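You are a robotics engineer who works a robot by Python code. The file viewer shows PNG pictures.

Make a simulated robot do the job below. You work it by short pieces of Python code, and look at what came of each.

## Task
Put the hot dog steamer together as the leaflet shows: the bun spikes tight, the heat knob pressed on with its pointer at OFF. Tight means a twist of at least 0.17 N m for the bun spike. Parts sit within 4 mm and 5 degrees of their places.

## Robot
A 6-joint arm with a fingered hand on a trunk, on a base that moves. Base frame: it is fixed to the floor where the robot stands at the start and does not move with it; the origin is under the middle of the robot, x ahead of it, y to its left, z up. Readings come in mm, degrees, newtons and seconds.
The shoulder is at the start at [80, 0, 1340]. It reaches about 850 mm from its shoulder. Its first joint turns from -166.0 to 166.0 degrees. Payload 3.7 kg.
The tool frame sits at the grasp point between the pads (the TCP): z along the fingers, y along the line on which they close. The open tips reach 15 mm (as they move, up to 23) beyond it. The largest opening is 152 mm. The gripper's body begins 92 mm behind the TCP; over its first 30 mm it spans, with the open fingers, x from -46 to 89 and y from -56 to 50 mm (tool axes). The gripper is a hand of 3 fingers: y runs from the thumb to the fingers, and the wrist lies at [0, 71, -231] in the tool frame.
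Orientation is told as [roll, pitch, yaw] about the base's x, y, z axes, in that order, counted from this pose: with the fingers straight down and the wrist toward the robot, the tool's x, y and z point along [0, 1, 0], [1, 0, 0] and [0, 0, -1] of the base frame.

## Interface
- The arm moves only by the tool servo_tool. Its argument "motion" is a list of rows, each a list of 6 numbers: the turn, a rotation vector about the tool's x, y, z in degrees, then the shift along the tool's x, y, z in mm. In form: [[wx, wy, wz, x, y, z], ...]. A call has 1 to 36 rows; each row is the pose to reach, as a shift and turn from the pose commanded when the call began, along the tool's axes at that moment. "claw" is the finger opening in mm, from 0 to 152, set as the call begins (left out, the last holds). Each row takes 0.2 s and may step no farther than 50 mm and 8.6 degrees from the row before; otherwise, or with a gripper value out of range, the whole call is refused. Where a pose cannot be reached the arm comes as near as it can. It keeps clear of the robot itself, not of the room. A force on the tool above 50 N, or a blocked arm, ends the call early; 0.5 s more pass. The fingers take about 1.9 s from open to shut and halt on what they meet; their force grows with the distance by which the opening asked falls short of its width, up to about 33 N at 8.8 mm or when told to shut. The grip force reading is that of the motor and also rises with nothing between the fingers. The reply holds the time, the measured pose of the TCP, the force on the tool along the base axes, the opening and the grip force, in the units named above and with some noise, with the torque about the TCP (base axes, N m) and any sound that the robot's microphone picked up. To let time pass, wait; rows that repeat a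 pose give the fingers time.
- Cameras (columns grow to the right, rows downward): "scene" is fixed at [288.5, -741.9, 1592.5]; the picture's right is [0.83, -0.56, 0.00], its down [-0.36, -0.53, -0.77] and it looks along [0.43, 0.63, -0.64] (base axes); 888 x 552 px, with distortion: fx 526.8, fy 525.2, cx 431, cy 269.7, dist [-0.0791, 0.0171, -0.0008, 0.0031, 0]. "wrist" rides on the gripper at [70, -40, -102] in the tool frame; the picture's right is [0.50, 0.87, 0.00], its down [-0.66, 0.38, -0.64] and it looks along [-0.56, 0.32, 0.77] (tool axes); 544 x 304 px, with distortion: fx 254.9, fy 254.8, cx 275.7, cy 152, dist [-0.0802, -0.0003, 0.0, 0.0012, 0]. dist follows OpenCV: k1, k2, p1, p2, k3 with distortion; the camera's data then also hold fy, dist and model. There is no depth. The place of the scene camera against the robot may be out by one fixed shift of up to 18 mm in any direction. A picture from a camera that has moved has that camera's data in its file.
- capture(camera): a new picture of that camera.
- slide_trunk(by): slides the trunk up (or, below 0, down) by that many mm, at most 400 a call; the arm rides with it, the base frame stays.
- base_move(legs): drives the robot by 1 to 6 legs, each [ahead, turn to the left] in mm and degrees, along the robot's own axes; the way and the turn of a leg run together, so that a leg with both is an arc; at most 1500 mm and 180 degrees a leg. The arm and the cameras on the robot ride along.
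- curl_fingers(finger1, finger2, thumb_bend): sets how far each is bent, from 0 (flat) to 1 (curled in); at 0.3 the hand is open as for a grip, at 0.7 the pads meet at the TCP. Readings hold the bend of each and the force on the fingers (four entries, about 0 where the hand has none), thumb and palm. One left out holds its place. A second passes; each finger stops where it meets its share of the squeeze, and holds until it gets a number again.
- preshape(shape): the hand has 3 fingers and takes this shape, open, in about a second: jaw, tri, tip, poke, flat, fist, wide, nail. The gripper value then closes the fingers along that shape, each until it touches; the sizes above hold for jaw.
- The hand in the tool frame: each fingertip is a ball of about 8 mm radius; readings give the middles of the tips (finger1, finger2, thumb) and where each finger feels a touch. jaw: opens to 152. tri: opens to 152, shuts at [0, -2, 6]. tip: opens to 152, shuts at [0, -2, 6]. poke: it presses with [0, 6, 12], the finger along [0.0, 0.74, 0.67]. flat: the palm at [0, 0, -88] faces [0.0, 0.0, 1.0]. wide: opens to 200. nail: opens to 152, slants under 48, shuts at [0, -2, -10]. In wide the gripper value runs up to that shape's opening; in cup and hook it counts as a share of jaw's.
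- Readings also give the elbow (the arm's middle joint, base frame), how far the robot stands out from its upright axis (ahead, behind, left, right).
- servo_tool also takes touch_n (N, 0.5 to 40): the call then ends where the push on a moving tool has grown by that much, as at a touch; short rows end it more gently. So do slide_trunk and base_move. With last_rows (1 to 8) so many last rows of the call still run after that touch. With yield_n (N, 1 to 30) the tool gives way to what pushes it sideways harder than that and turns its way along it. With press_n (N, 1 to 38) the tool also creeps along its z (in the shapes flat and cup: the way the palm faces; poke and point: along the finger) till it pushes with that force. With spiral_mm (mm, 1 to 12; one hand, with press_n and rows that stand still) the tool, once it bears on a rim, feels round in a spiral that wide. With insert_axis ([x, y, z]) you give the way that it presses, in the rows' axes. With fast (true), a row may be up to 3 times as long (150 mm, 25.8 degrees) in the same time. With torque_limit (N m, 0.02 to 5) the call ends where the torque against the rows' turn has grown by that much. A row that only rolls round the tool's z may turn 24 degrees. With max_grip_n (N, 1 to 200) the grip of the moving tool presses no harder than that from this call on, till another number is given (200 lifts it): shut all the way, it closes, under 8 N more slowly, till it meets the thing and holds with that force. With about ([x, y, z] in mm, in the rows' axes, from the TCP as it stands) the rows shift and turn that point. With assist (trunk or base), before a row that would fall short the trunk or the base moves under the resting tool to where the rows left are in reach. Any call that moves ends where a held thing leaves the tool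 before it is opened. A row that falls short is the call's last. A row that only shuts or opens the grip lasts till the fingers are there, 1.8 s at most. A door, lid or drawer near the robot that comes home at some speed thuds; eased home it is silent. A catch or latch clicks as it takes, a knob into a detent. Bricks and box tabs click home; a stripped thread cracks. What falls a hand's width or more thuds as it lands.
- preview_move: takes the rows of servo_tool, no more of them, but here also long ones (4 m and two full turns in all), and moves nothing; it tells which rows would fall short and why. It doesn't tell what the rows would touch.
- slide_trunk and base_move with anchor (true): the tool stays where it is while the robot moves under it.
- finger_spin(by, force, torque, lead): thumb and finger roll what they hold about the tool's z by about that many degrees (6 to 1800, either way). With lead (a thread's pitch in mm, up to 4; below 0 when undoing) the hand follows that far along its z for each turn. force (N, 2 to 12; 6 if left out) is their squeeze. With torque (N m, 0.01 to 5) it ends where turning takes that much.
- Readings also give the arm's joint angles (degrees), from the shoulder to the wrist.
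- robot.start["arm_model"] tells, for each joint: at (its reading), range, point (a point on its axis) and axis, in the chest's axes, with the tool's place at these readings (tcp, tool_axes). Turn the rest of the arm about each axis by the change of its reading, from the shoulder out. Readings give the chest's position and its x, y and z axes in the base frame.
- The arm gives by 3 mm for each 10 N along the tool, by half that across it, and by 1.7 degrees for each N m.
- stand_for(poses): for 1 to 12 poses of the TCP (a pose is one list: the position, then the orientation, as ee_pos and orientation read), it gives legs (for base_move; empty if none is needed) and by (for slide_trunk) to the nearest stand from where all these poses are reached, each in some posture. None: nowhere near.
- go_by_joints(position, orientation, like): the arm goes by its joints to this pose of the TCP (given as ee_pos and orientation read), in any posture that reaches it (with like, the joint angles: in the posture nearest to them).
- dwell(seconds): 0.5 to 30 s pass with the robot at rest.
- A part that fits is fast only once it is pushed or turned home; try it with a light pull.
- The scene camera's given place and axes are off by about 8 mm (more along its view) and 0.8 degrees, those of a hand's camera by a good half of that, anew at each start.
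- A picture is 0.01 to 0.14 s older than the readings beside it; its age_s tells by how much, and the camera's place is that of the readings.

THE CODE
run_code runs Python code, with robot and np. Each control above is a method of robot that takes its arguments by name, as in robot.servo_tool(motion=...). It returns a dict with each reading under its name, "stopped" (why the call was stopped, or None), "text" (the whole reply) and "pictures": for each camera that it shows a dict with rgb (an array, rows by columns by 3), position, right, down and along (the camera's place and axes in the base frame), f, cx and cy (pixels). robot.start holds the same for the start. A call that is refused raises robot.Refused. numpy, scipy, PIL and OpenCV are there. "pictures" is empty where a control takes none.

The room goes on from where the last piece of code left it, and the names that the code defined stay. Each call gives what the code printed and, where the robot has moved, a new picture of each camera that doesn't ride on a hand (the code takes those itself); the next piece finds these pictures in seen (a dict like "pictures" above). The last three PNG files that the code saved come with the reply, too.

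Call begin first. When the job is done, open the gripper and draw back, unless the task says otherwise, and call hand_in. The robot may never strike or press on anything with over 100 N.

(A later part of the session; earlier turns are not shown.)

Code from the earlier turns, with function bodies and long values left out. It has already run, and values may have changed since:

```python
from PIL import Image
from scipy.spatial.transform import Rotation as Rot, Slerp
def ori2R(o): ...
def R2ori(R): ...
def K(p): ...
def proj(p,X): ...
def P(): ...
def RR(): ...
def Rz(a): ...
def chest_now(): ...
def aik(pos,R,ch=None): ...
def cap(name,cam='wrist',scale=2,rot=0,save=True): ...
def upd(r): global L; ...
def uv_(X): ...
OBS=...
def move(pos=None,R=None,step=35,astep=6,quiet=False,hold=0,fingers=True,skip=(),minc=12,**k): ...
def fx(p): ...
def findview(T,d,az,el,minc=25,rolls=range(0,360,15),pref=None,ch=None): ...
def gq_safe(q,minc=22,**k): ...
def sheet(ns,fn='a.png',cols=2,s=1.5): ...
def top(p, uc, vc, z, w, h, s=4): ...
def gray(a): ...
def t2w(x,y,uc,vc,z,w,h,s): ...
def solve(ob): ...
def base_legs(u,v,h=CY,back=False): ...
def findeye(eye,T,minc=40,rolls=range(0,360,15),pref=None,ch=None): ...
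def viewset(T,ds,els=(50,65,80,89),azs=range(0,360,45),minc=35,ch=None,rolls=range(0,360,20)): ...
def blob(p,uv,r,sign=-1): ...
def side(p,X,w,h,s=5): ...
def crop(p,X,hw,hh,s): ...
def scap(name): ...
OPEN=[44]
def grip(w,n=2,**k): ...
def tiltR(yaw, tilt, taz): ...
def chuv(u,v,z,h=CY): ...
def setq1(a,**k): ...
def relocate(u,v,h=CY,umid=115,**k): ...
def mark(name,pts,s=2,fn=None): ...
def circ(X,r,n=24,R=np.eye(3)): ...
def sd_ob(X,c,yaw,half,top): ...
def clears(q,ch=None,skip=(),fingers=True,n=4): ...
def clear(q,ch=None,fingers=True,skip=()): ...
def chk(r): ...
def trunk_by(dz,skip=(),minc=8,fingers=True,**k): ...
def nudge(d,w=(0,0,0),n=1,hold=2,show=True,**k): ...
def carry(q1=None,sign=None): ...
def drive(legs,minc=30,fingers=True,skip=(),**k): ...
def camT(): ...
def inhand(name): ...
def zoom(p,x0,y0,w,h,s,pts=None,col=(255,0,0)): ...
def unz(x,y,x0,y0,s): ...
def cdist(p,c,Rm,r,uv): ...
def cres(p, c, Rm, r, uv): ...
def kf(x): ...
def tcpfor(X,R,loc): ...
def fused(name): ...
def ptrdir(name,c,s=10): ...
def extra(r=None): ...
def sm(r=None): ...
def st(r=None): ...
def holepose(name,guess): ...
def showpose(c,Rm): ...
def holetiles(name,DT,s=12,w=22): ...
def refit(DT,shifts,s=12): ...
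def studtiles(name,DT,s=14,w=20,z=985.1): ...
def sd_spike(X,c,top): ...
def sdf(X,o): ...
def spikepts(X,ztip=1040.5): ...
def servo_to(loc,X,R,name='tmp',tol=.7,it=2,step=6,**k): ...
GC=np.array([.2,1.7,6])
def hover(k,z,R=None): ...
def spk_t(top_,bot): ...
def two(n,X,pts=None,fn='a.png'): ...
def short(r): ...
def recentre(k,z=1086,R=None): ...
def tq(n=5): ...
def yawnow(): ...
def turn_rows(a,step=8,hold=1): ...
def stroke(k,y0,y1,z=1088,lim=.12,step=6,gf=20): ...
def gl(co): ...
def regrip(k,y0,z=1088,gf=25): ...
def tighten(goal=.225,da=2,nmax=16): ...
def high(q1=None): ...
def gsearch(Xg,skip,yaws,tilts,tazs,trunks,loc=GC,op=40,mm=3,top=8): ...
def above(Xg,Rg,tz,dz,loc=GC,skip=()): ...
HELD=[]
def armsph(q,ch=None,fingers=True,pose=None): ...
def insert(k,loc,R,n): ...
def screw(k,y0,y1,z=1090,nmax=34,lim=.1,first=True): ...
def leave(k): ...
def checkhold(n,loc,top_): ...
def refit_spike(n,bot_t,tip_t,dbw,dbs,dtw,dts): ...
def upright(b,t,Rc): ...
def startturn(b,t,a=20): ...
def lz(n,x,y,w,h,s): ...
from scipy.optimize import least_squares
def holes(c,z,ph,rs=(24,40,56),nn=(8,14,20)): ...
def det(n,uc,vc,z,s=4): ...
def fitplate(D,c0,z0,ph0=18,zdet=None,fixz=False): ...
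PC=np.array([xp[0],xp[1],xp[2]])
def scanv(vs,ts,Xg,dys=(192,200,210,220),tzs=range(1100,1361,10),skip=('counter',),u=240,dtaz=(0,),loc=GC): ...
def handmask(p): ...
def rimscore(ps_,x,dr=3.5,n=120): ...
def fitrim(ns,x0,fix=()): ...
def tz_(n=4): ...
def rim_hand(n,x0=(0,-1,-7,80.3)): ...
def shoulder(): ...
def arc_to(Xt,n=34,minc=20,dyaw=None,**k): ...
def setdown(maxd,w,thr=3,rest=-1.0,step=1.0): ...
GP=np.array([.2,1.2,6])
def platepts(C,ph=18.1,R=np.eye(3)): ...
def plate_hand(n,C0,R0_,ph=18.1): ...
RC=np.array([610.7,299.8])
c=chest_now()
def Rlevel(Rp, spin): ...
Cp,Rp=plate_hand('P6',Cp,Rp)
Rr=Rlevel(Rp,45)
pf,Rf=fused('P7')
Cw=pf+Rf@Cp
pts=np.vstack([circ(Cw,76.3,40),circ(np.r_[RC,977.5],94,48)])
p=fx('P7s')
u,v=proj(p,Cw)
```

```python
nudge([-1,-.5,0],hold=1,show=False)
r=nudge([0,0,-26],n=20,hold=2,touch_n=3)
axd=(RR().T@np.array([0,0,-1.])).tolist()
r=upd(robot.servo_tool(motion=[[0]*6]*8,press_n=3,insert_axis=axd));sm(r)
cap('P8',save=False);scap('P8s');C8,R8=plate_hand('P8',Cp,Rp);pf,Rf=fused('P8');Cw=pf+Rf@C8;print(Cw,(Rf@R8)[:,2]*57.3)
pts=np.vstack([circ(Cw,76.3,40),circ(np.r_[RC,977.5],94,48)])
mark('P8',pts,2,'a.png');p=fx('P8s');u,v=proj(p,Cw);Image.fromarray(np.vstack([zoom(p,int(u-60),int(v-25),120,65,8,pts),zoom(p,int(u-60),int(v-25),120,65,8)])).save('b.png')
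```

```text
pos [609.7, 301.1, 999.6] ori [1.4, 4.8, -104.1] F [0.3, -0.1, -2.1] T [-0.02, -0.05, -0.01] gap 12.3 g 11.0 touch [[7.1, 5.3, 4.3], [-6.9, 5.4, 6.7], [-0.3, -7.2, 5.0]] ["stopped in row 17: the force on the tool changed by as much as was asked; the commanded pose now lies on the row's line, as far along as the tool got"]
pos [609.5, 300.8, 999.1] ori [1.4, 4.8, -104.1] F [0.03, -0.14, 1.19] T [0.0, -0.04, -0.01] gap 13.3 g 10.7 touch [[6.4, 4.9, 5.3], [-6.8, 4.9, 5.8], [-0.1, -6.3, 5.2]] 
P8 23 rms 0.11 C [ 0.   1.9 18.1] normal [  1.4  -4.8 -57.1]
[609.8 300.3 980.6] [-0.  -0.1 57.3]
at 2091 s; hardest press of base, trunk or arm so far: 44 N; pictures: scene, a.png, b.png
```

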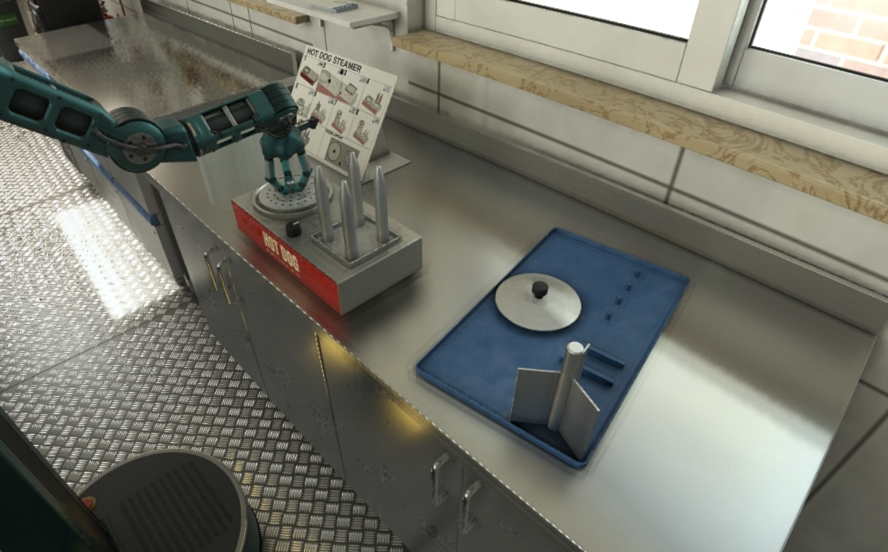

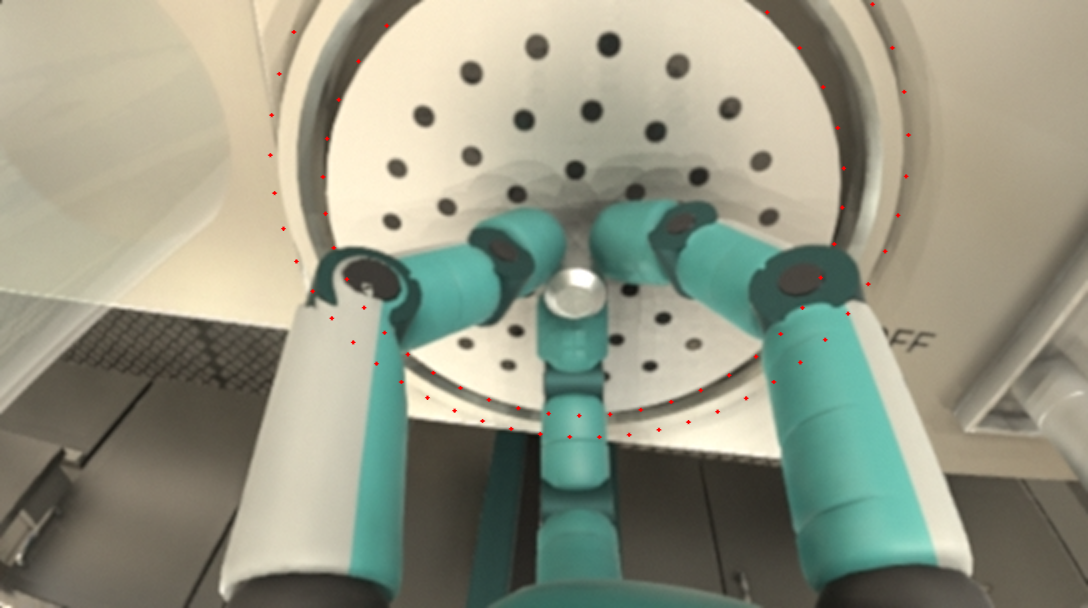

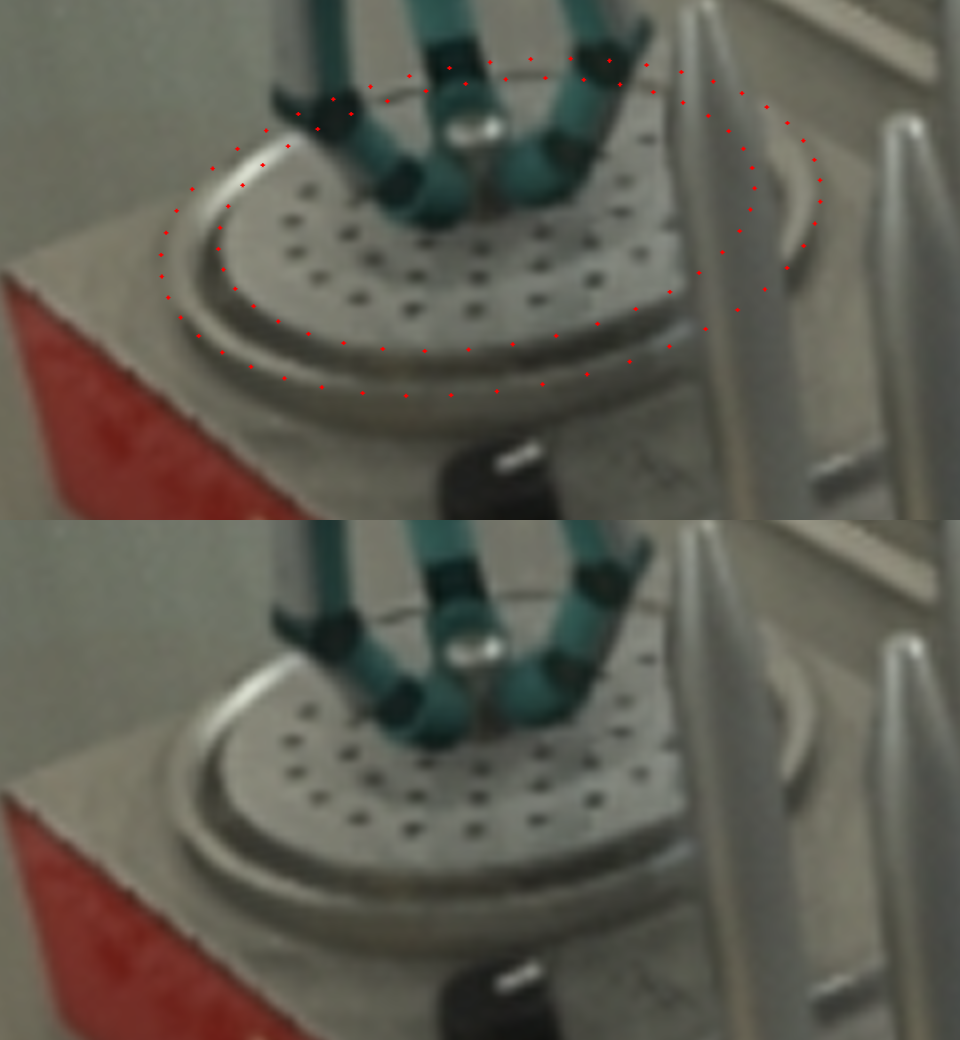

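```python
spin_now=np.degrees(np.arctan2((Rf@R8)[1,0],(Rf@R8)[0,0]));print('spin',spin_now)
HELD[:]=[];grip(30,4);PCW=Cw.copy()
Ru=ori2R([0,0,220]);chk(move(tcpfor(PCW+[0,0,16],Ru,GP),Ru,step=5,astep=4,hold=2,quiet=True,skip=('ring',)))
servo_to(GP,PCW+[0,0,16],Ru,'tmp',tol=.6);r=grip(0,6,max_grip_n=7);sm(r)
r=upd(robot.servo_tool(motion=turn_rows(-(81.4-spin_now),3,2),about=list(GP),torque_limit=.15));sm(r)
r=upd(robot.servo_tool(motion=[[0]*6]*6,press_n=2));sm(r)
grip(40,4);chk(nudge([0,0,90],n=8,hold=2));cap('P9',save=False);scap('P9s')
pf,Rf=fused('P9');C9,R9=plate_hand('P9',Rf.T@(PCW-pf),Rf.T@Rz(81.4));PCW=pf+Rf@C9;print(PCW,(Rf@R9)[:,2]*57.3,np.degrees(np.arctan2((Rf@R9)[1,0],(Rf@R9)[0,0])))
uc,vc=uv_(PCW)[:2];Image.fromarray(np.hstack([top('P9',uc,vc,979,220,220,3.5),top('P9s',uc,vc,979,220,220,3.5)])).save('a.png')
```

```text
spin 44.959387564845855
pos [611.0, 301.6, 1003.0] ori [0.2, 0.3, -140.3] F [-0.36, 0.33, 0.25] T [0.01, 0.02, 0.0] gap 12.6 g 5.2 touch [[8.0, 4.9, 5.4], [-5.8, 3.7, 6.1], [0.8, -7.4, 6.0]] 
pos [610.8, 301.0, 1003.0] ori [0.5, 0.3, -104.1] F [0.09, -0.32, -0.26] T [0.0, 0.03, -0.03] gap 12.5 g 4.6 touch [[9.1, 3.9, 6.1], [-4.2, 2.6, 6.6], [1.3, -6.7, 6.1]] 
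pos [610.3, 301.4, 1000.9] ori [0.5, 0.4, -104.2] F [0.22, -0.44, 2.06] T [0.01, -0.01, -0.03] gap 12.1 g 7.2 touch [[8.3, 3.6, 6.5], [-6.0, 4.2, 6.3], [0.9, -6.9, 6.1]] 
pos [610.1, 302.2, 1090.4] ori [0.5, 0.4, -104.2] F [-0.14, -0.11, 0.35] T [0.03, -0.01, 0.0] gap 39.6 g 0.3 touch None 
P9 32 rms 0.07 C [  1.2   2.4 110.1] normal [  0.5  -0.2 -57.3]
[611.7 300.1 980.4] [-0.  -0.1 57.3] 74.00132829732397
at 2108 s; hardest press of base, trunk or arm so far: 44 N; pictures: scene, a.png
```

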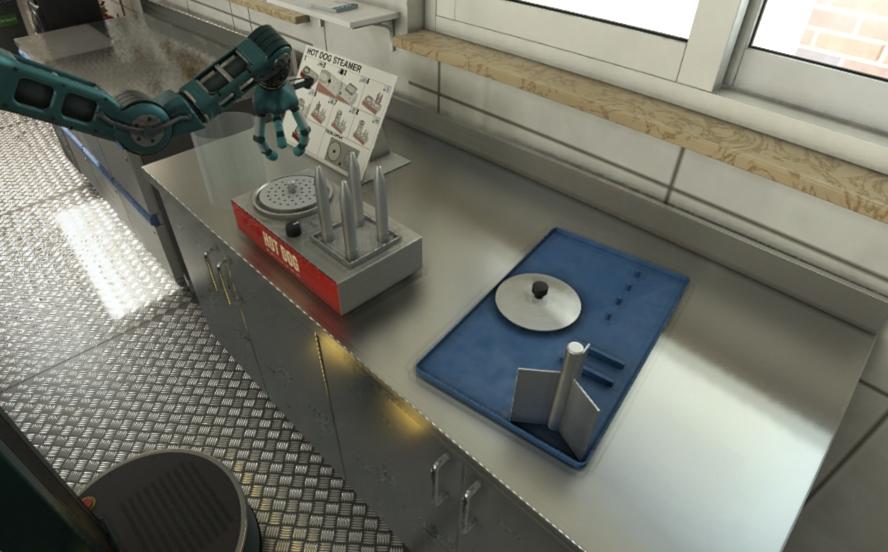

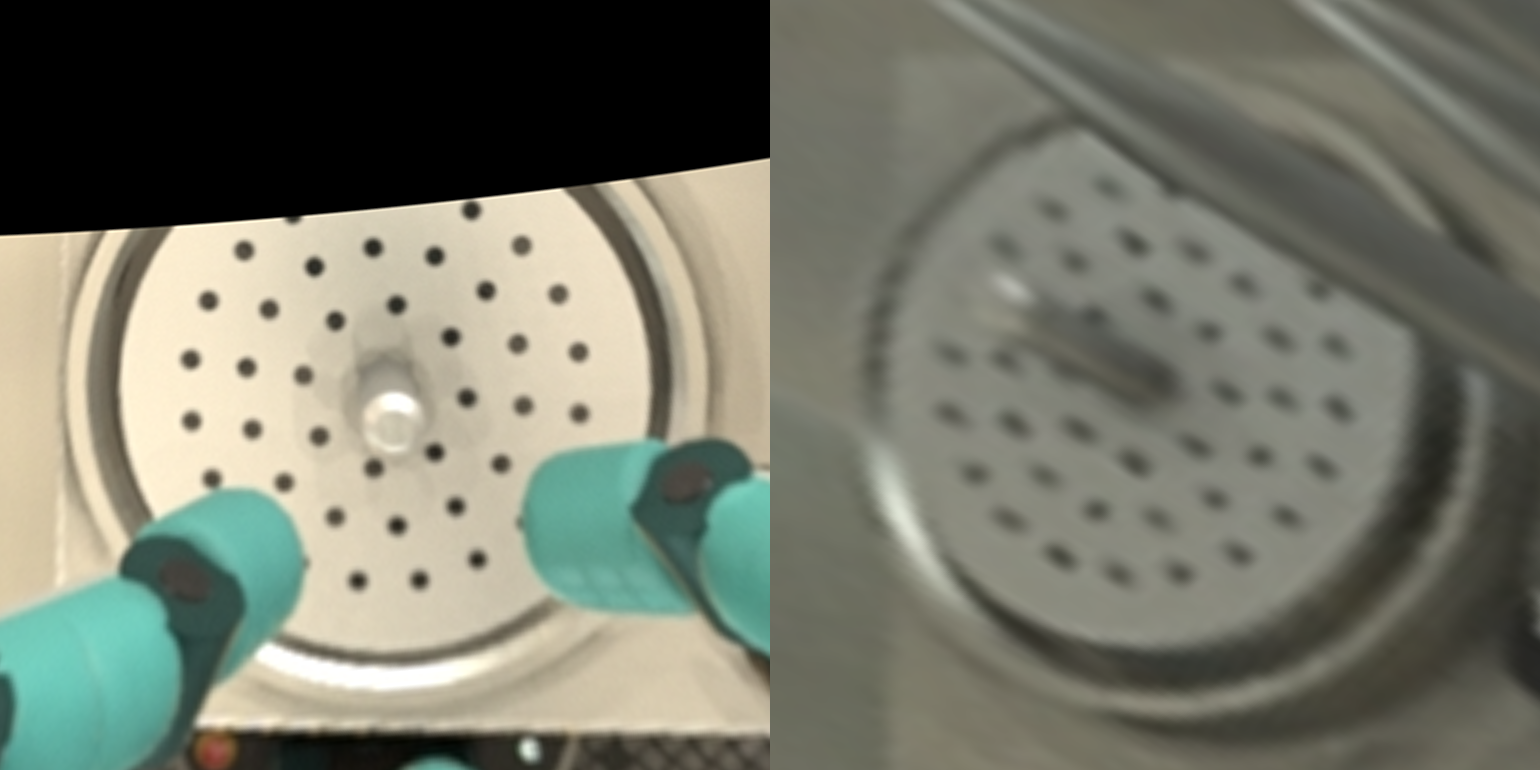

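```python
Ru=ori2R([0,0,240]);chk(move(tcpfor(PCW+[0,0,16],Ru,GP),Ru,step=10,astep=4,hold=2,quiet=True,skip=('ring',),touch_n=4))
servo_to(GP,PCW+[0,0,16],Ru,'tmp',tol=.6);r=grip(0,6,max_grip_n=7);r=grip(0,4,max_grip_n=11);sm(r)
r=upd(robot.servo_tool(motion=turn_rows(-8.2,2,3),about=list(GP),torque_limit=.15));sm(r)
grip(40,4);chk(nudge([0,0,90],n=8,hold=2));cap('P10',save=False)
pf,Rf=fused('P10');C9,R9=plate_hand('P10',Rf.T@(PCW-pf),Rf.T@Rz(81.4));print(pf+Rf@C9,(Rf@R9)[:,2]*57.3,np.degrees(np.arctan2((Rf@R9)[1,0],(Rf@R9)[0,0])))
PCW=(PCW+pf+Rf@C9)/2
OBS['pin']=('c',PCW[:2],9,1009)
chk(nudge([0,0,150],n=8,hold=0));high();setq1(-35)
scap('D0s');ps=fx('D0s');DV=np.array([722.,-447.])
def divpts(X,z0,az,rf=70,hf=135,hp=184.5,rp=11.5):
    pts=[circ(np.r_[X[:2],z0+hp],rp,12),circ(np.r_[X[:2],z0],rp,12)]
    for a in np.radians(az+np.array([0,120,240])):
        e=np.array([np.cos(a),np.sin(a),0]);pts+=[np.r_[X[:2],z0+hf]+np.linspace(rp,rf,5)[:,None]*e,np.r_[X[:2],z0]+np.linspace(rp,rf,5)[:,None]*e,np.r_[X[:2],z0]+rf*e+np.linspace(0,hf,6)[:,None]*[0,0,1]]
    return np.vstack(pts)
Image.fromarray(np.hstack([zoom(ps,500,330,110,140,6.5,divpts(DV,873,18.1)),zoom(ps,500,330,110,140,6.5)])).save('b.png')
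```

```text
pos [613.4, 301.8, 1002.4] ori [-0.1, 0.0, -120.2] F [0.0, 0.02, 0.12] T [0.02, -0.01, -0.03] gap 11.5 g 11.2 touch [[7.6, 5.7, 6.0], [-6.7, 5.3, 6.2], [0.1, -6.0, 6.3]] 
pos [613.4, 301.4, 1002.9] ori [-0.3, -0.1, -111.7] F [-0.14, 0.47, -0.12] T [0.0, -0.03, -0.03] gap 11.6 g 10.8 touch [[6.5, 4.9, 6.2], [-7.1, 5.2, 5.6], [-0.4, -6.2, 5.6]] 
pos [613.3, 300.1, 1092.7] ori [-0.2, -0.1, -111.7] F [0.06, -0.28, 0.25] T [0.05, 0.01, 0.03] gap 39.5 g 0.0 touch None 
P10 33 rms 0.06 C [  0.6   0.7 111.6] normal [ -0.    0.1 -57.3]
[612.3 299.2 980.9] [ 0.1 -0.  57.3] 82.80459146576098
pos [611.3, 300.2, 1243.3] ori [0.0, 0.1, -111.7] F [-0.3, -0.3, 0.6] T [0.01, -0.01, 0.01] gap 39.5 g 0.1 touch None 
t 2126.0 pos [646.2, 282.6, 1300.1] ori [0.0, 0.2, -138.0] F [-0.3, 0.2, 0.6] gap 39.5 g 0.1 q [2.0, 65.2, 0.0, 73.1, 21.5, -102.4, 157.7] 
t 2127.8 pos [457.0, 602.0, 1299.6] ori [-0.2, -0.1, -101.0] F [0.7, -0.3, 0.1] gap 39.5 g 0.0 q [-35.0, 65.3, 0.0, 72.9, 21.6, -102.6, 157.7]
at 2128 s; hardest press of base, trunk or arm so far: 44 N; pictures: scene, b.png
```

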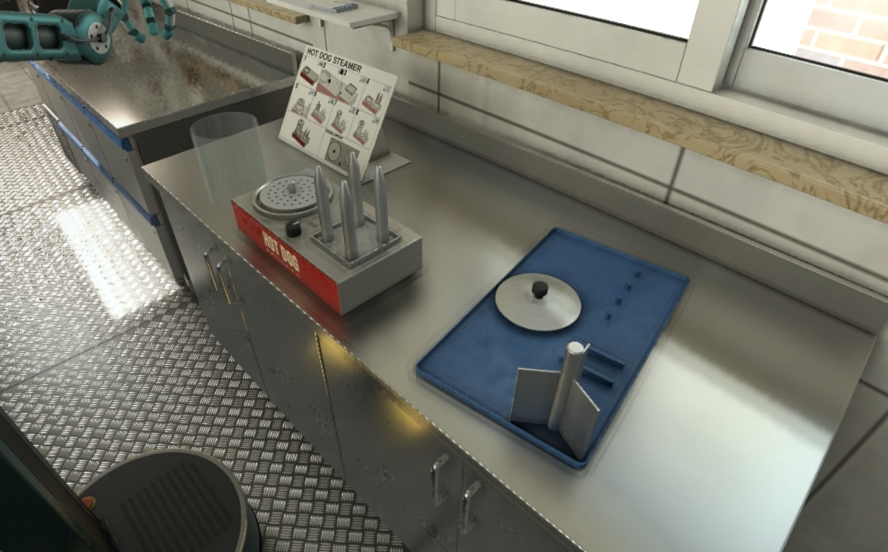

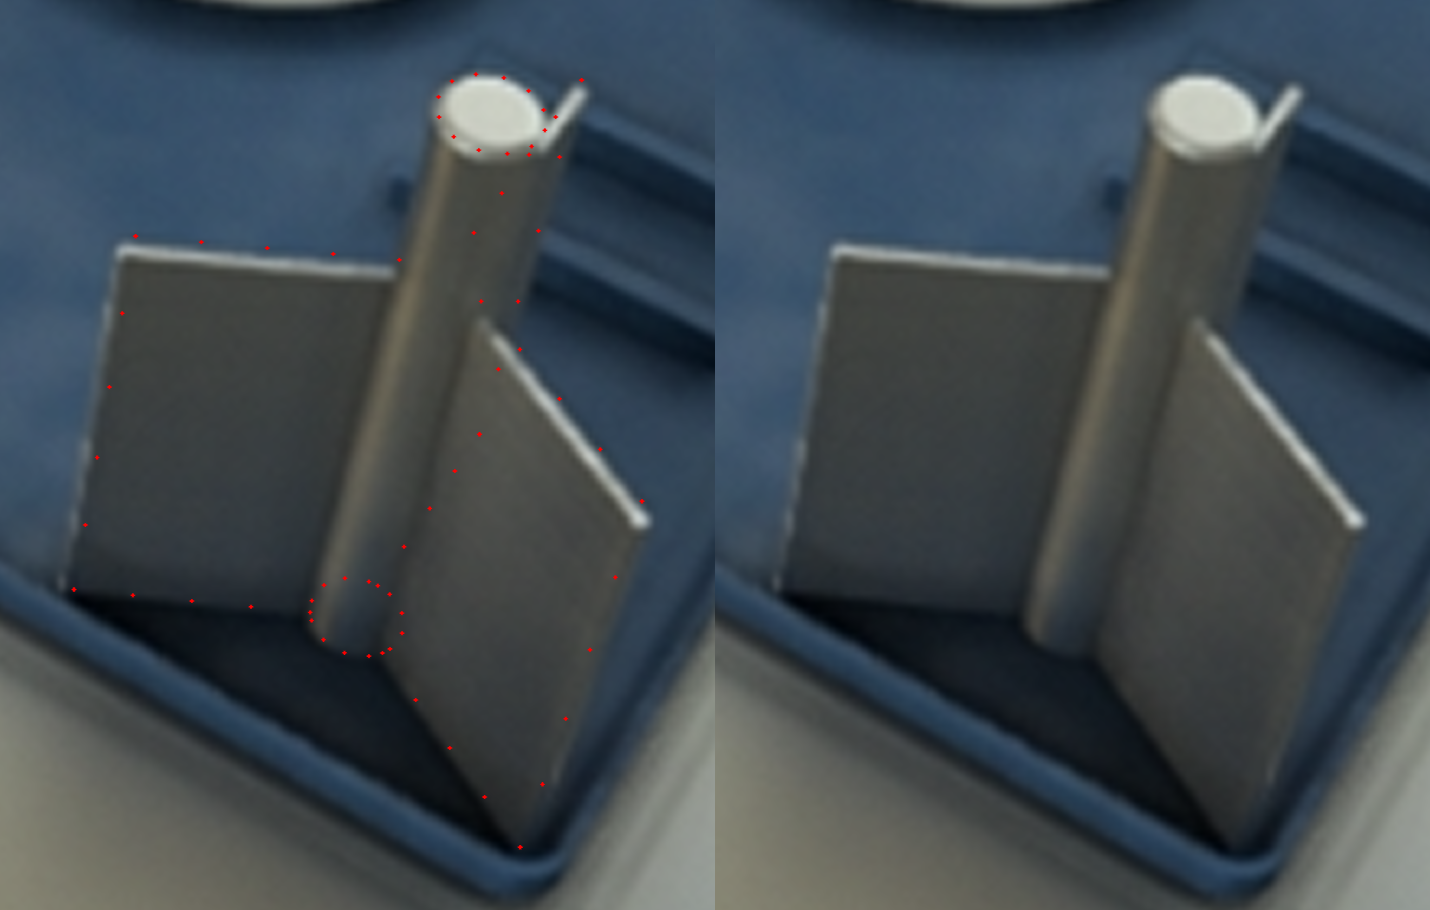

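```python
relocate(-40,-566);upd(robot.dwell(seconds=.5));c=chest_now();print(uv_(c[:3]),c[3])
Xg=np.r_[DV,1034];OPEN[0]=44
for tz in (1120,1140,1160):
    for y in (215,222,230):
        Rr=ori2R([0,0,y]);ch=(c[0],c[1],tz,c[3])
        print(tz,y,[(round(m),np.round(q).tolist(),clears(q,ch,('divp',),n=2)) for m,q in aik(tcpfor(Xg,Rr,GC),Rr,ch) if q[6]>0 and q[3]>8 and m>0][:1])
```

```text
base [ -35.8 -568.6 1470.5] 9.6 clear (149, 'tip', 'iFR') gap 39.5 0.0
[ -35.8 -568.4 1470.5] 9.520723830679565
1120 215 [(9, [2.0, 78.0, 0.0, 65.0, 18.0, -106.0, 163.0], [(16, 'tip', 'fin0'), (16, 'tip', 'fin1')])]
1120 222 [(9, [3.0, 79.0, 0.0, 63.0, 23.0, -106.0, 158.0], [(16, 'tip', 'fin1'), (17, 'tip', 'fin0')])]
1120 230 [(8, [4.0, 80.0, 0.0, 60.0, 28.0, -107.0, 152.0], [(18, 'tip', 'fin1'), (19, 'tip', 'fin0')])]
1140 215 [(9, [2.0, 75.0, 0.0, 67.0, 18.0, -105.0, 163.0], [(16, 'tip', 'fin0'), (16, 'tip', 'fin1')])]
1140 222 [(9, [3.0, 76.0, 0.0, 65.0, 23.0, -106.0, 158.0], [(16, 'tip', 'fin1'), (17, 'tip', 'fin0')])]
1140 230 [(9, [4.0, 77.0, 0.0, 63.0, 28.0, -106.0, 152.0], [(18, 'tip', 'fin1'), (19, 'tip', 'fin0')])]
1160 215 [(9, [2.0, 72.0, 0.0, 69.0, 18.0, -104.0, 163.0], [(16, 'tip', 'fin0'), (16, 'tip', 'fin1')])]
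1160 222 [(10, [3.0, 73.0, 0.0, 67.0, 23.0, -105.0, 157.0], [(16, 'tip', 'fin1'), (17, 'tip', 'fin0')])]
1160 230 [(9, [4.0, 74.0, 0.0, 65.0, 28.0, -106.0, 151.0], [(18, 'tip', 'fin1'), (19, 'tip', 'fin0')])]
at 2140 s; hardest press of base, trunk or arm so far: 44 N; pictures: scene
```

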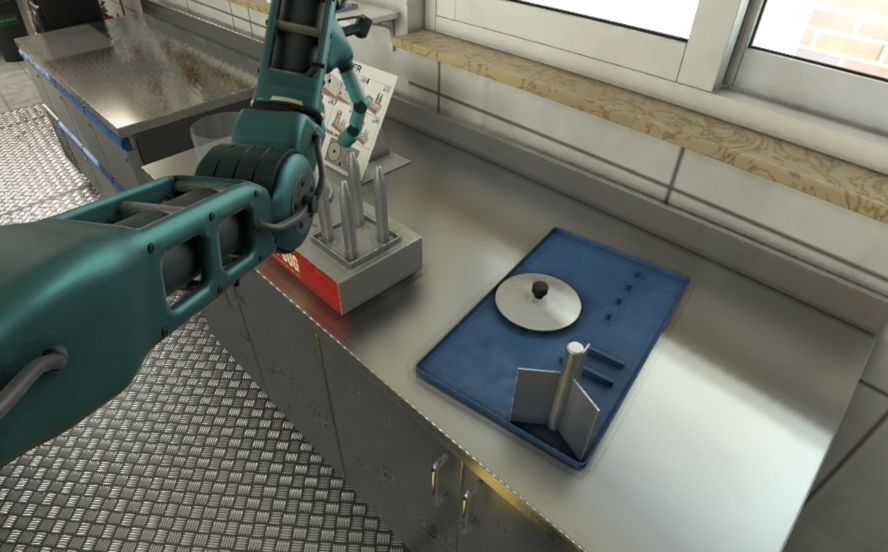

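```python
grip(44,3,max_grip_n=7);Rg=ori2R([0,0,216])
above(Xg,Rg,1140,110);upd(robot.dwell(seconds=.5));cap('D1',save=False)
trunk_by(-50);servo_to(GC,Xg+[0,0,60],Rg,'D2',tol=.6);scap('D2s')
dp=divpts(DV,873,18.1,72.5,130.5,184.5,12)
Image.fromarray(np.vstack([np.hstack([zoom(fx(n),170,0,220,200,3.6,dp) for n in ('D1','D2')]),np.hstack([zoom(fx(n),170,0,220,200,3.6) for n in ('D1','D2')])])).save('a.png')
```

```text
t 2143.2 pos [716.3, -441.1, 1300.1] ori [-0.1, 0.0, -138.6] F [1.6, 0.2, 0.7] gap 43.7 g 0.0 q [2.5, 65.4, 0.0, 72.7, 21.9, -102.6, 157.5] 
t 2144.2 pos [720.1, -447.0, 1371.2] ori [0.0, 0.1, -144.2] F [-0.6, 0.0, -0.7] gap 43.7 g 0.1 q [2.5, 74.9, 0.0, 67.6, 18.9, -105.3, 162.4] 
t 2147.7 pos [721.3, -446.8, 1150.2] ori [0.0, 0.1, -144.2] F [-0.1, -0.5, 0.3] gap 43.7 g 0.1 q [2.4, 75.1, 0.0, 67.4, 18.8, -105.2, 162.4] 
t 2149.4 pos [721.7, -445.9, 1099.1] ori [0.0, 0.1, -144.2] F [0.0, -0.6, -0.5] gap 43.7 g 0.0 q [2.4, 74.6, 0.0, 67.7, 18.8, -105.2, 162.3]
at 2151 s; hardest press of base, trunk or arm so far: 44 N; pictures: scene, a.png
```

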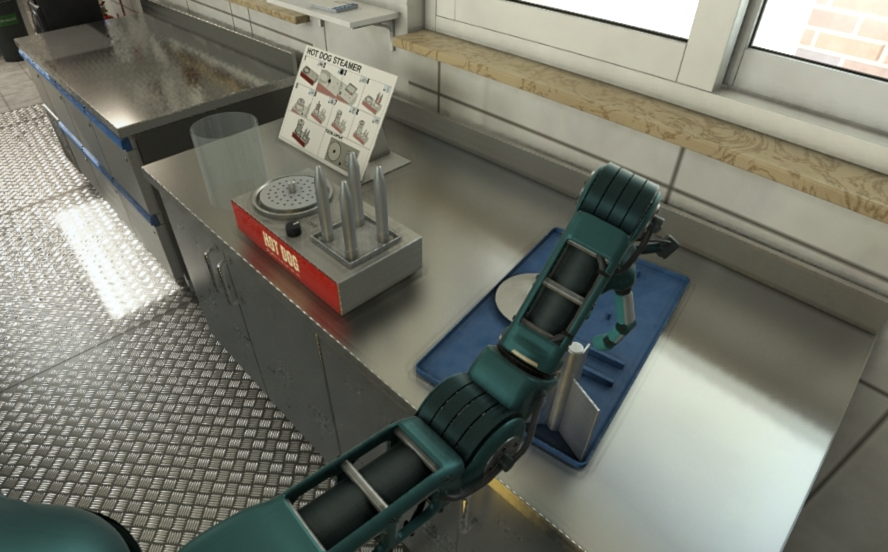

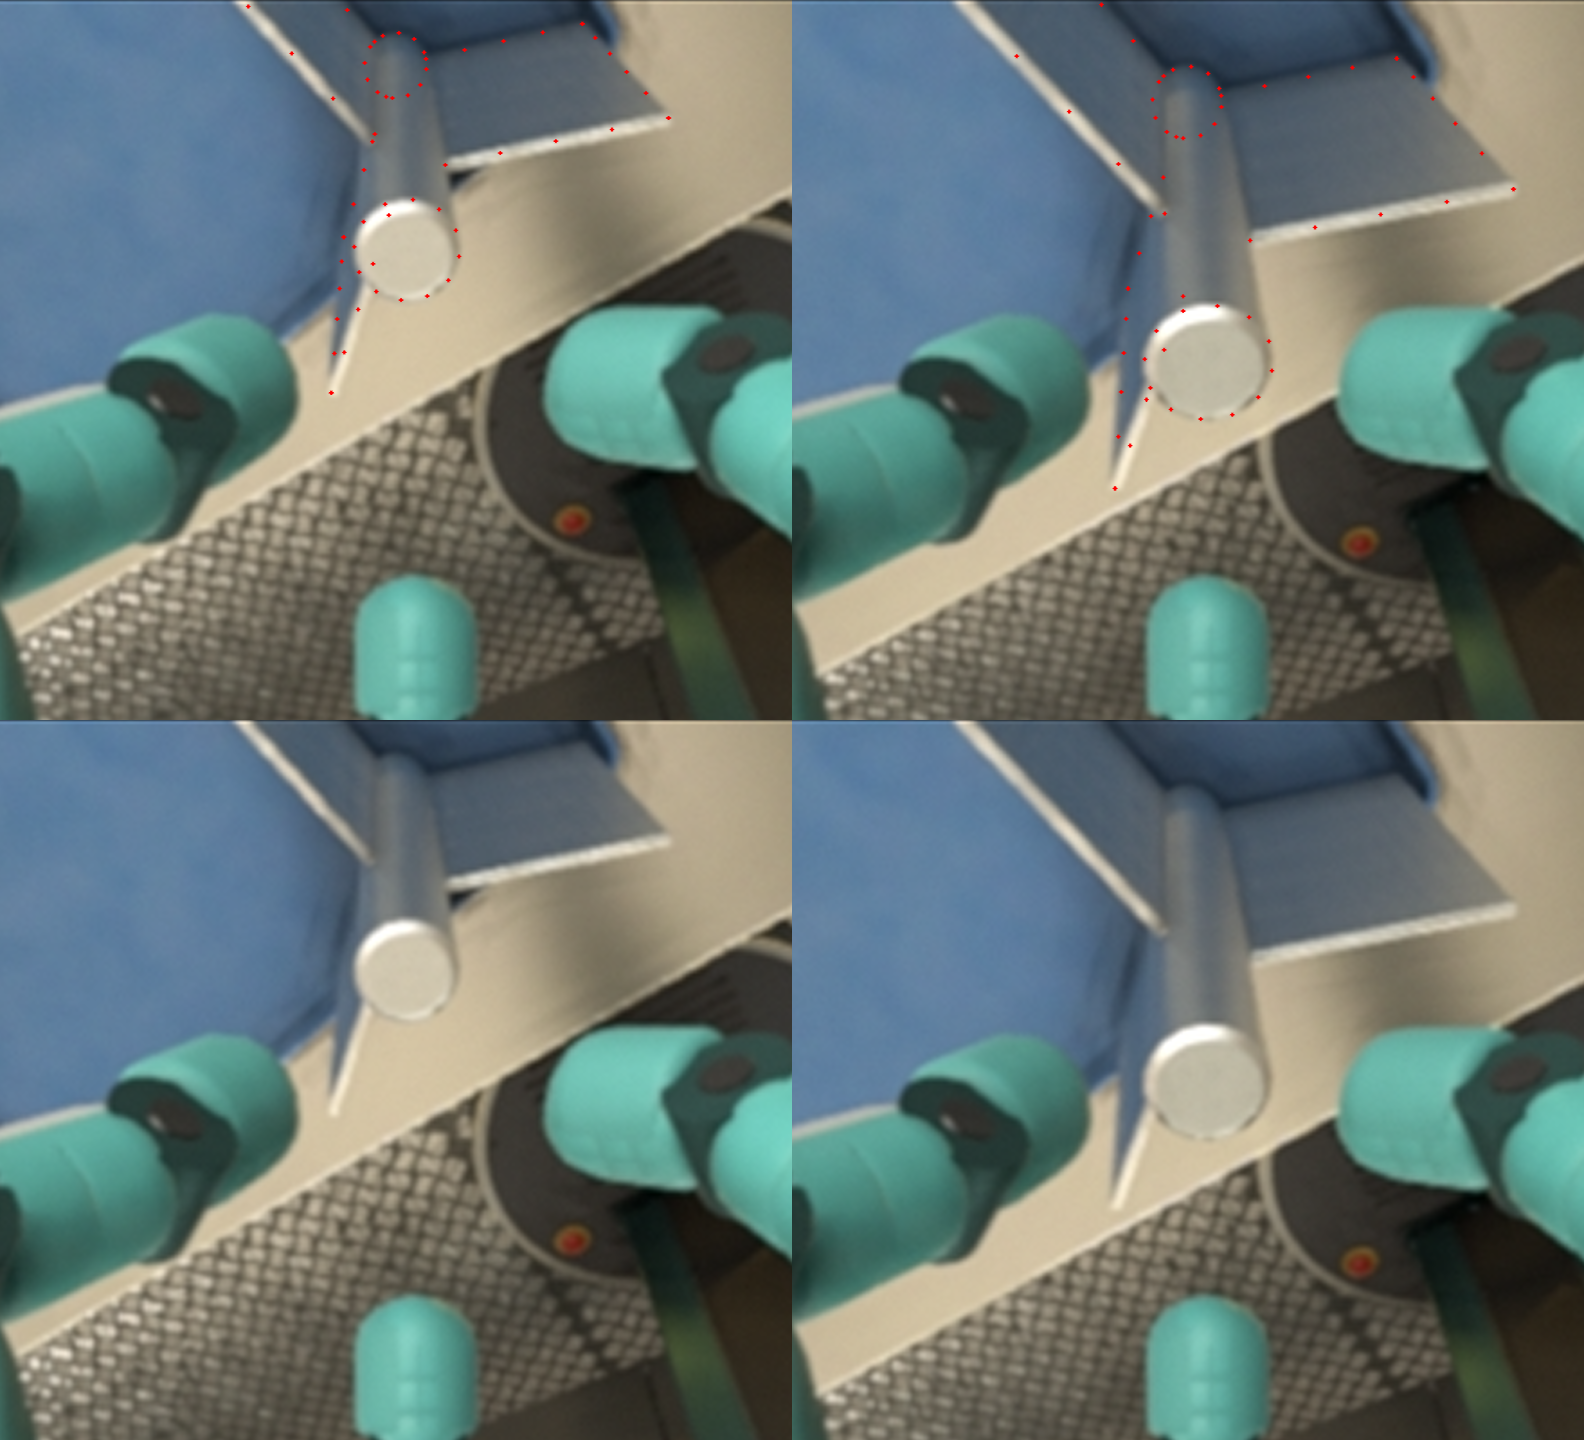

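```python
Xg=np.r_[DV,1030]
trunk_by(-64,skip=('divp',),touch_n=4)
servo_to(GC,Xg,Rg,'D3',tol=.5);pf,Rf=fused('D3');Bd=Rf.T@(np.r_[DV,873]-pf);Rd=Rf.T.copy();print(Bd)
r=grip(0,5,max_grip_n=7);sm(r);r=grip(0,4,max_grip_n=13);sm(r);cap('D4',save=False)
for k in ('divp','fin0','fin1','fin2'): del OBS[k]
nudge([0,0,9],n=6,hold=3);tz_();cap('D5',save=False)
dl=divpts([0,0],0,18.1,72.5,130.5,184.5,12)
Image.fromarray(np.hstack([zoom(inhand(n),190,0,170,220,3.1,Bd+dl@Rd.T) for n in ('D3','D4','D5')])).save('a.png')
```

```text
t 2155.5 pos [724.8, -446.1, 1036.3] ori [0.1, -0.3, -143.6] F [-0.2, 0.2, -0.1] gap 43.7 g 0.0 q [2.3, 76.0, 0.0, 65.7, 18.7, -105.0, 161.7] 
[  0.6   1.8 163. ]
pos [723.0, -445.5, 1035.7] ori [0.0, 0.1, -144.1] F [0.21, -0.35, 0.02] T [0.0, 0.01, -0.01] gap 19.7 g 5.0 touch [[10.6, 5.6, 5.7], [-11.5, 7.3, 5.4], [-0.8, -10.4, 5.3]] 
pos [722.9, -445.4, 1035.5] ori [0.0, 0.1, -144.1] F [0.49, -0.46, -0.08] T [-0.04, -0.01, -0.02] gap 20.0 g 9.3 touch [[10.9, 6.2, 6.1], [-11.1, 6.8, 5.6], [-1.2, -10.2, 4.8]] 
pos [724.9, -443.9, 1044.3] ori [0.0, 0.1, -144.1] F [0.15, -0.05, -2.66] T [-0.04, 0.02, -0.02] gap 19.5 g 13.1 touch [[11.2, 6.5, 5.3], [-11.0, 7.9, 5.2], [-0.4, -9.8, 5.9]] 
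2164.0 touch z [6.2 4.8 6. ] F [-0.   0.2 -2.7] g 13.1 [12.5, 11.1, 0.0, 0.0, 10.9, 0.0] []
at 2164 s; hardest press of base, trunk or arm so far: 44 N; pictures: scene, a.png
```

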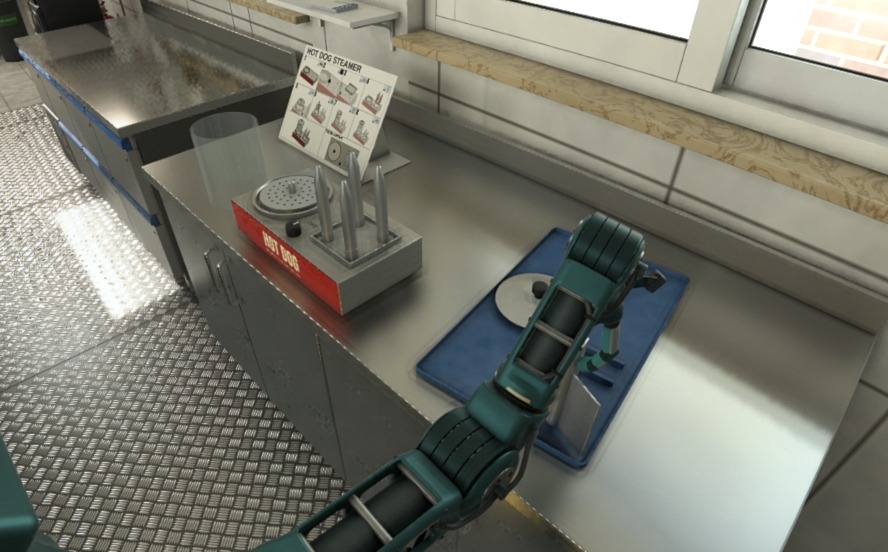

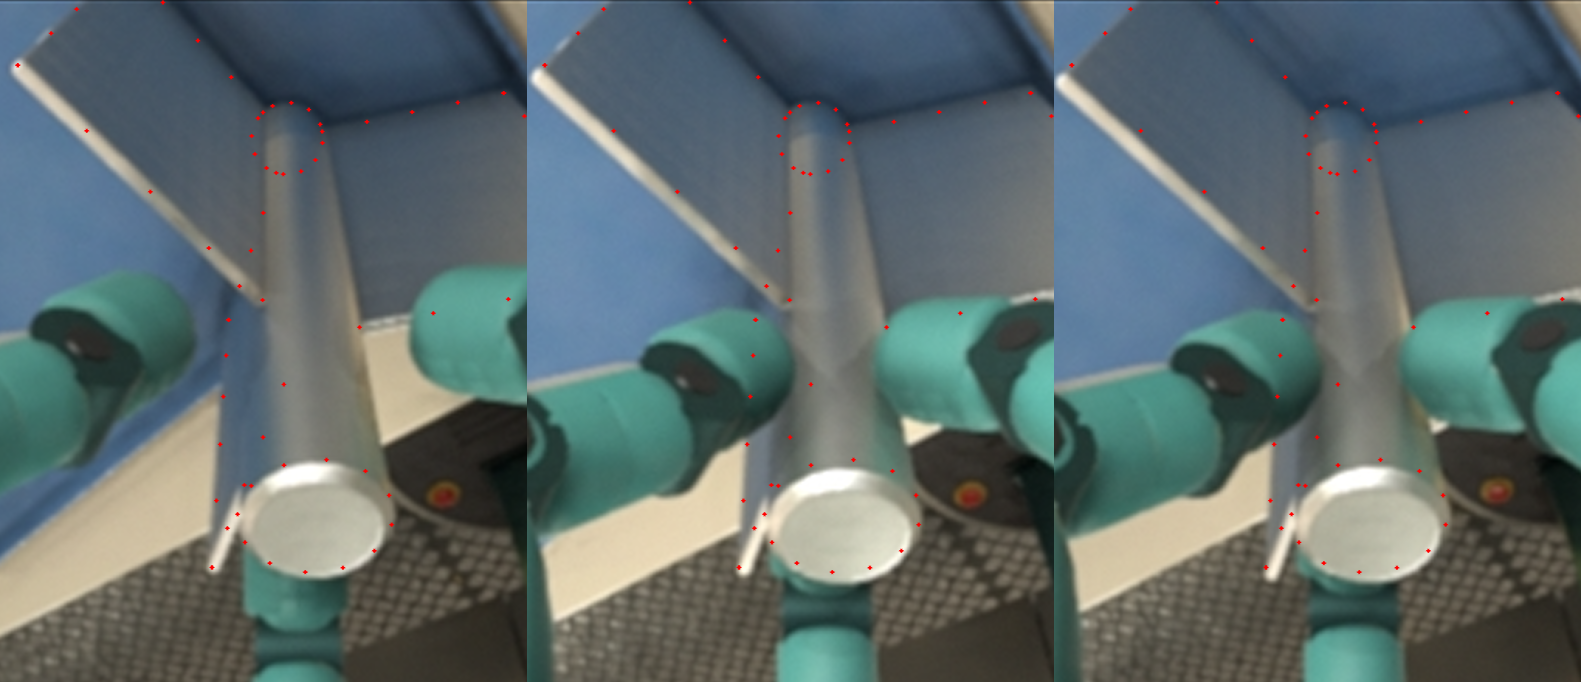

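```python
HELD[:]=[(Bd+Rd@np.array([r_*np.cos(a),r_*np.sin(a),z]),6) for a in np.radians(18.1+np.array([0,120,240])) for r_ in (35,68) for z in (6,65,125)]+[(Bd+Rd@np.array([0,0,12.]),12)];OPEN[0]=22
trunk_by(40);trunk_by(1472-chest_now()[2]);setq1(-35);relocate(-25,170);tz_(2)
setq1(3)
Rr=Rz(20.0)@Rd.T
chk(move(tcpfor(np.r_[PCW[:2],1190],Rr,Bd),Rr,step=8,astep=2.5,hold=2))
trunk_by(-165);servo_to(Bd,np.r_[PCW[:2],1022],Rr,'D6',tol=.6);scap('D6s');st()
def divcheck(n,Bd,Rd,fn='a.png'):
    pf,Rf=fused(n);pts=pf+(Bd+dl@Rd.T)@Rf.T;b=pf+Rf@Bd;print('foot',b,'axis',(Rf@Rd)[:,2]*57.3,'fin az',(18.1+np.degrees(np.arctan2((Rf@Rd)[1,0],(Rf@Rd)[0,0])))%120)
    p=fx(n+'s');u,v=proj(p,b+[0,0,80])
    Image.fromarray(np.hstack([zoom(fx(n),175,0,220,220,3.8,pts),zoom(p,int(u-48),int(v-50),96,110,7.6,pts)])).save(fn)
divcheck('D6',Bd,Rd)
```

```text
t 2165.1 pos [725.3, -446.3, 1083.8] ori [0.0, 0.0, -144.1] F [0.0, 0.9, -2.4] gap 19.8 g 12.9 q [2.3, 76.9, 0.0, 65.4, 18.7, -105.0, 162.4] 
t 2169.6 pos [723.9, -444.3, 1383.0] ori [0.0, 0.1, -144.1] F [-0.2, -0.6, -2.9] gap 18.7 g 12.8 q [2.2, 76.6, 0.0, 65.6, 18.7, -105.1, 162.4] 
t 2172.2 pos [539.2, -114.6, 1383.3] ori [-0.3, -0.1, -107.0] F [-1.4, 0.6, -2.9] gap 18.7 g 12.6 q [-35.0, 76.7, 0.0, 65.6, 18.6, -105.2, 162.6] 
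   base [ -25.8  167.4 1473. ] 10.4 clear (85, 'held', 'iFL') gap 18.9 12.8
2185.6 touch z [5.5 5.2 5.6] F [ 0.   0.1 -2.6] g 13.3 [12.1, 8.6, 0.0, 0.0, 9.9, 0.0] []
t 2187.4 pos [603.8, 284.5, 1382.7] ori [-0.1, -0.1, -144.1] F [0.3, 0.2, -3.4] gap 20.0 g 13.1 q [2.8, 76.6, 0.0, 66.1, 18.5, -105.6, 162.8] 
t 2189.9 pos [612.3, 300.1, 1355.3] ori [-0.2, 0.0, -124.5] F [-0.4, 0.2, -2.1] gap 20.0 g 13.2 q [3.1, 76.5, 0.0, 57.9, 29.7, -103.3, 146.8] 
t 2192.5 pos [610.9, 301.2, 1189.4] ori [-0.1, 0.0, -124.5] F [0.3, -0.5, -2.7] gap 20.1 g 12.7 q [3.2, 76.4, 0.0, 57.9, 29.7, -103.3, 146.8] 
t 2195.5 pos [614.4, 301.1, 1185.8] ori [0.3, 0.4, -124.0] F [-0.6, 0.5, -2.2] gap 19.5 g 12.4 q [3.3, 75.9, 0.0, 58.1, 29.9, -102.8, 146.0] 
foot [ 614.8  299.8 1022.7] axis [-0.5 -0.1 57.3] fin az 38.271938160526595
at 2195 s; hardest press of base, trunk or arm so far: 44 N; pictures: scene, a.png
```

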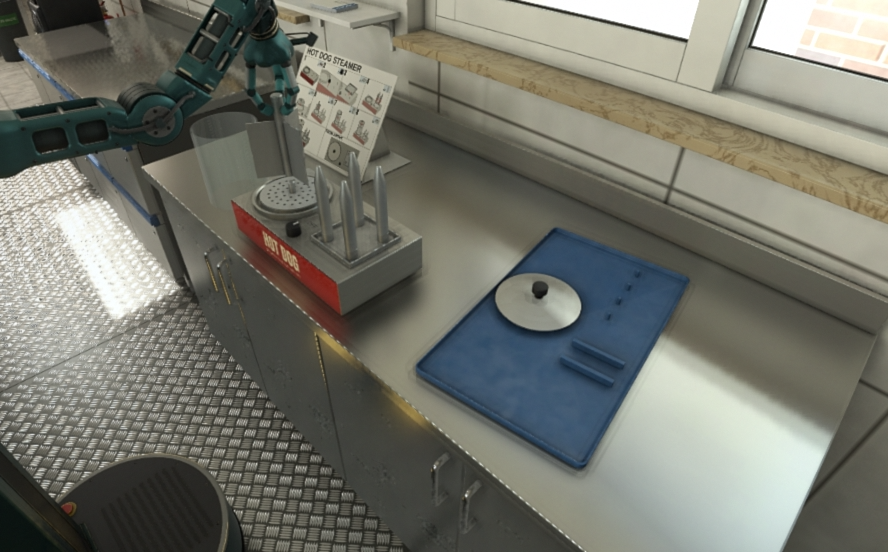

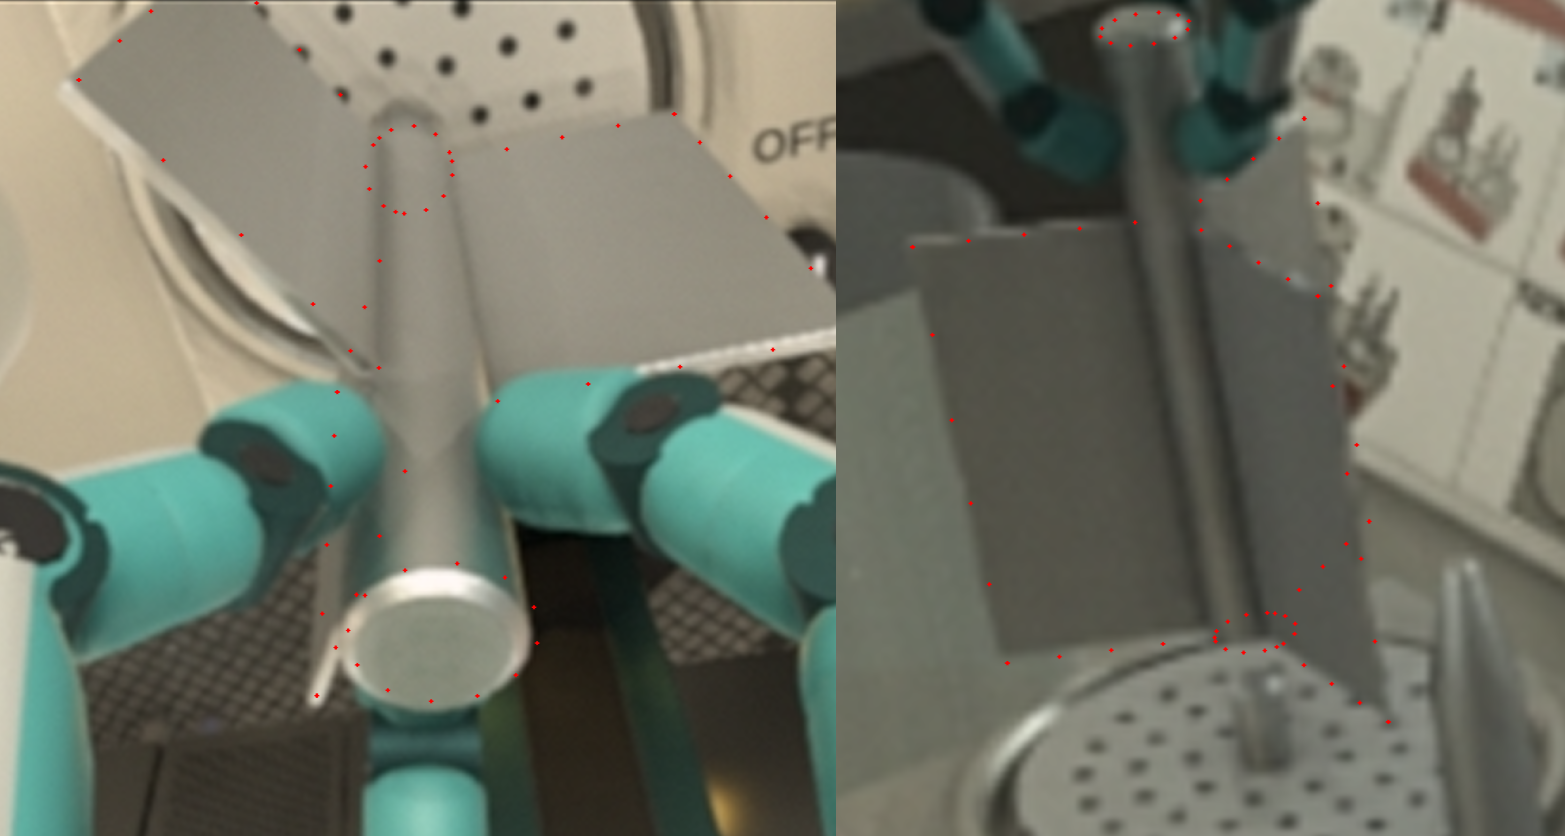

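```python
nudge([-.8,-.6,0],hold=1,show=False)
z0=P()[2];r=nudge([0,0,-46],n=30,hold=2,touch_n=3.5);print(1022.7+P()[2]-z0)
r=upd(robot.servo_tool(motion=[[0]*6]*14,press_n=4));sm(r);print(1022.7+P()[2]-z0)
cap('D7',save=False);scap('D7s');divcheck('D7',Bd,Rd)
```

```text
pos [612.6, 300.3, 1140.1] ori [0.2, 0.4, -124.0] F [-0.09, -0.14, 0.16] T [-0.01, -0.03, -0.02] gap 19.9 g 12.4 touch [[10.0, 6.3, 6.0], [-10.8, 5.9, 5.4], [0.4, -10.9, 5.9]] ["stopped in row 32: the force on the tool changed by as much as was asked; the commanded pose now lies on the row's line, as far along as the tool got"]
976.9000000000001
pos [612.5, 300.2, 1139.8] ori [0.3, 0.4, -124.0] F [0.18, -0.02, 1.26] T [0.0, -0.01, -0.01] gap 19.7 g 13.1 touch [[9.6, 6.8, 5.8], [-10.9, 6.0, 4.7], [0.1, -11.8, 5.4]] 
976.5999999999999
foot [613.3 298.3 977.5] axis [-0.5 -0.  57.3] fin az 38.264432820779945
at 2207 s; hardest press of base, trunk or arm so far: 44 N; pictures: scene, a.png
```

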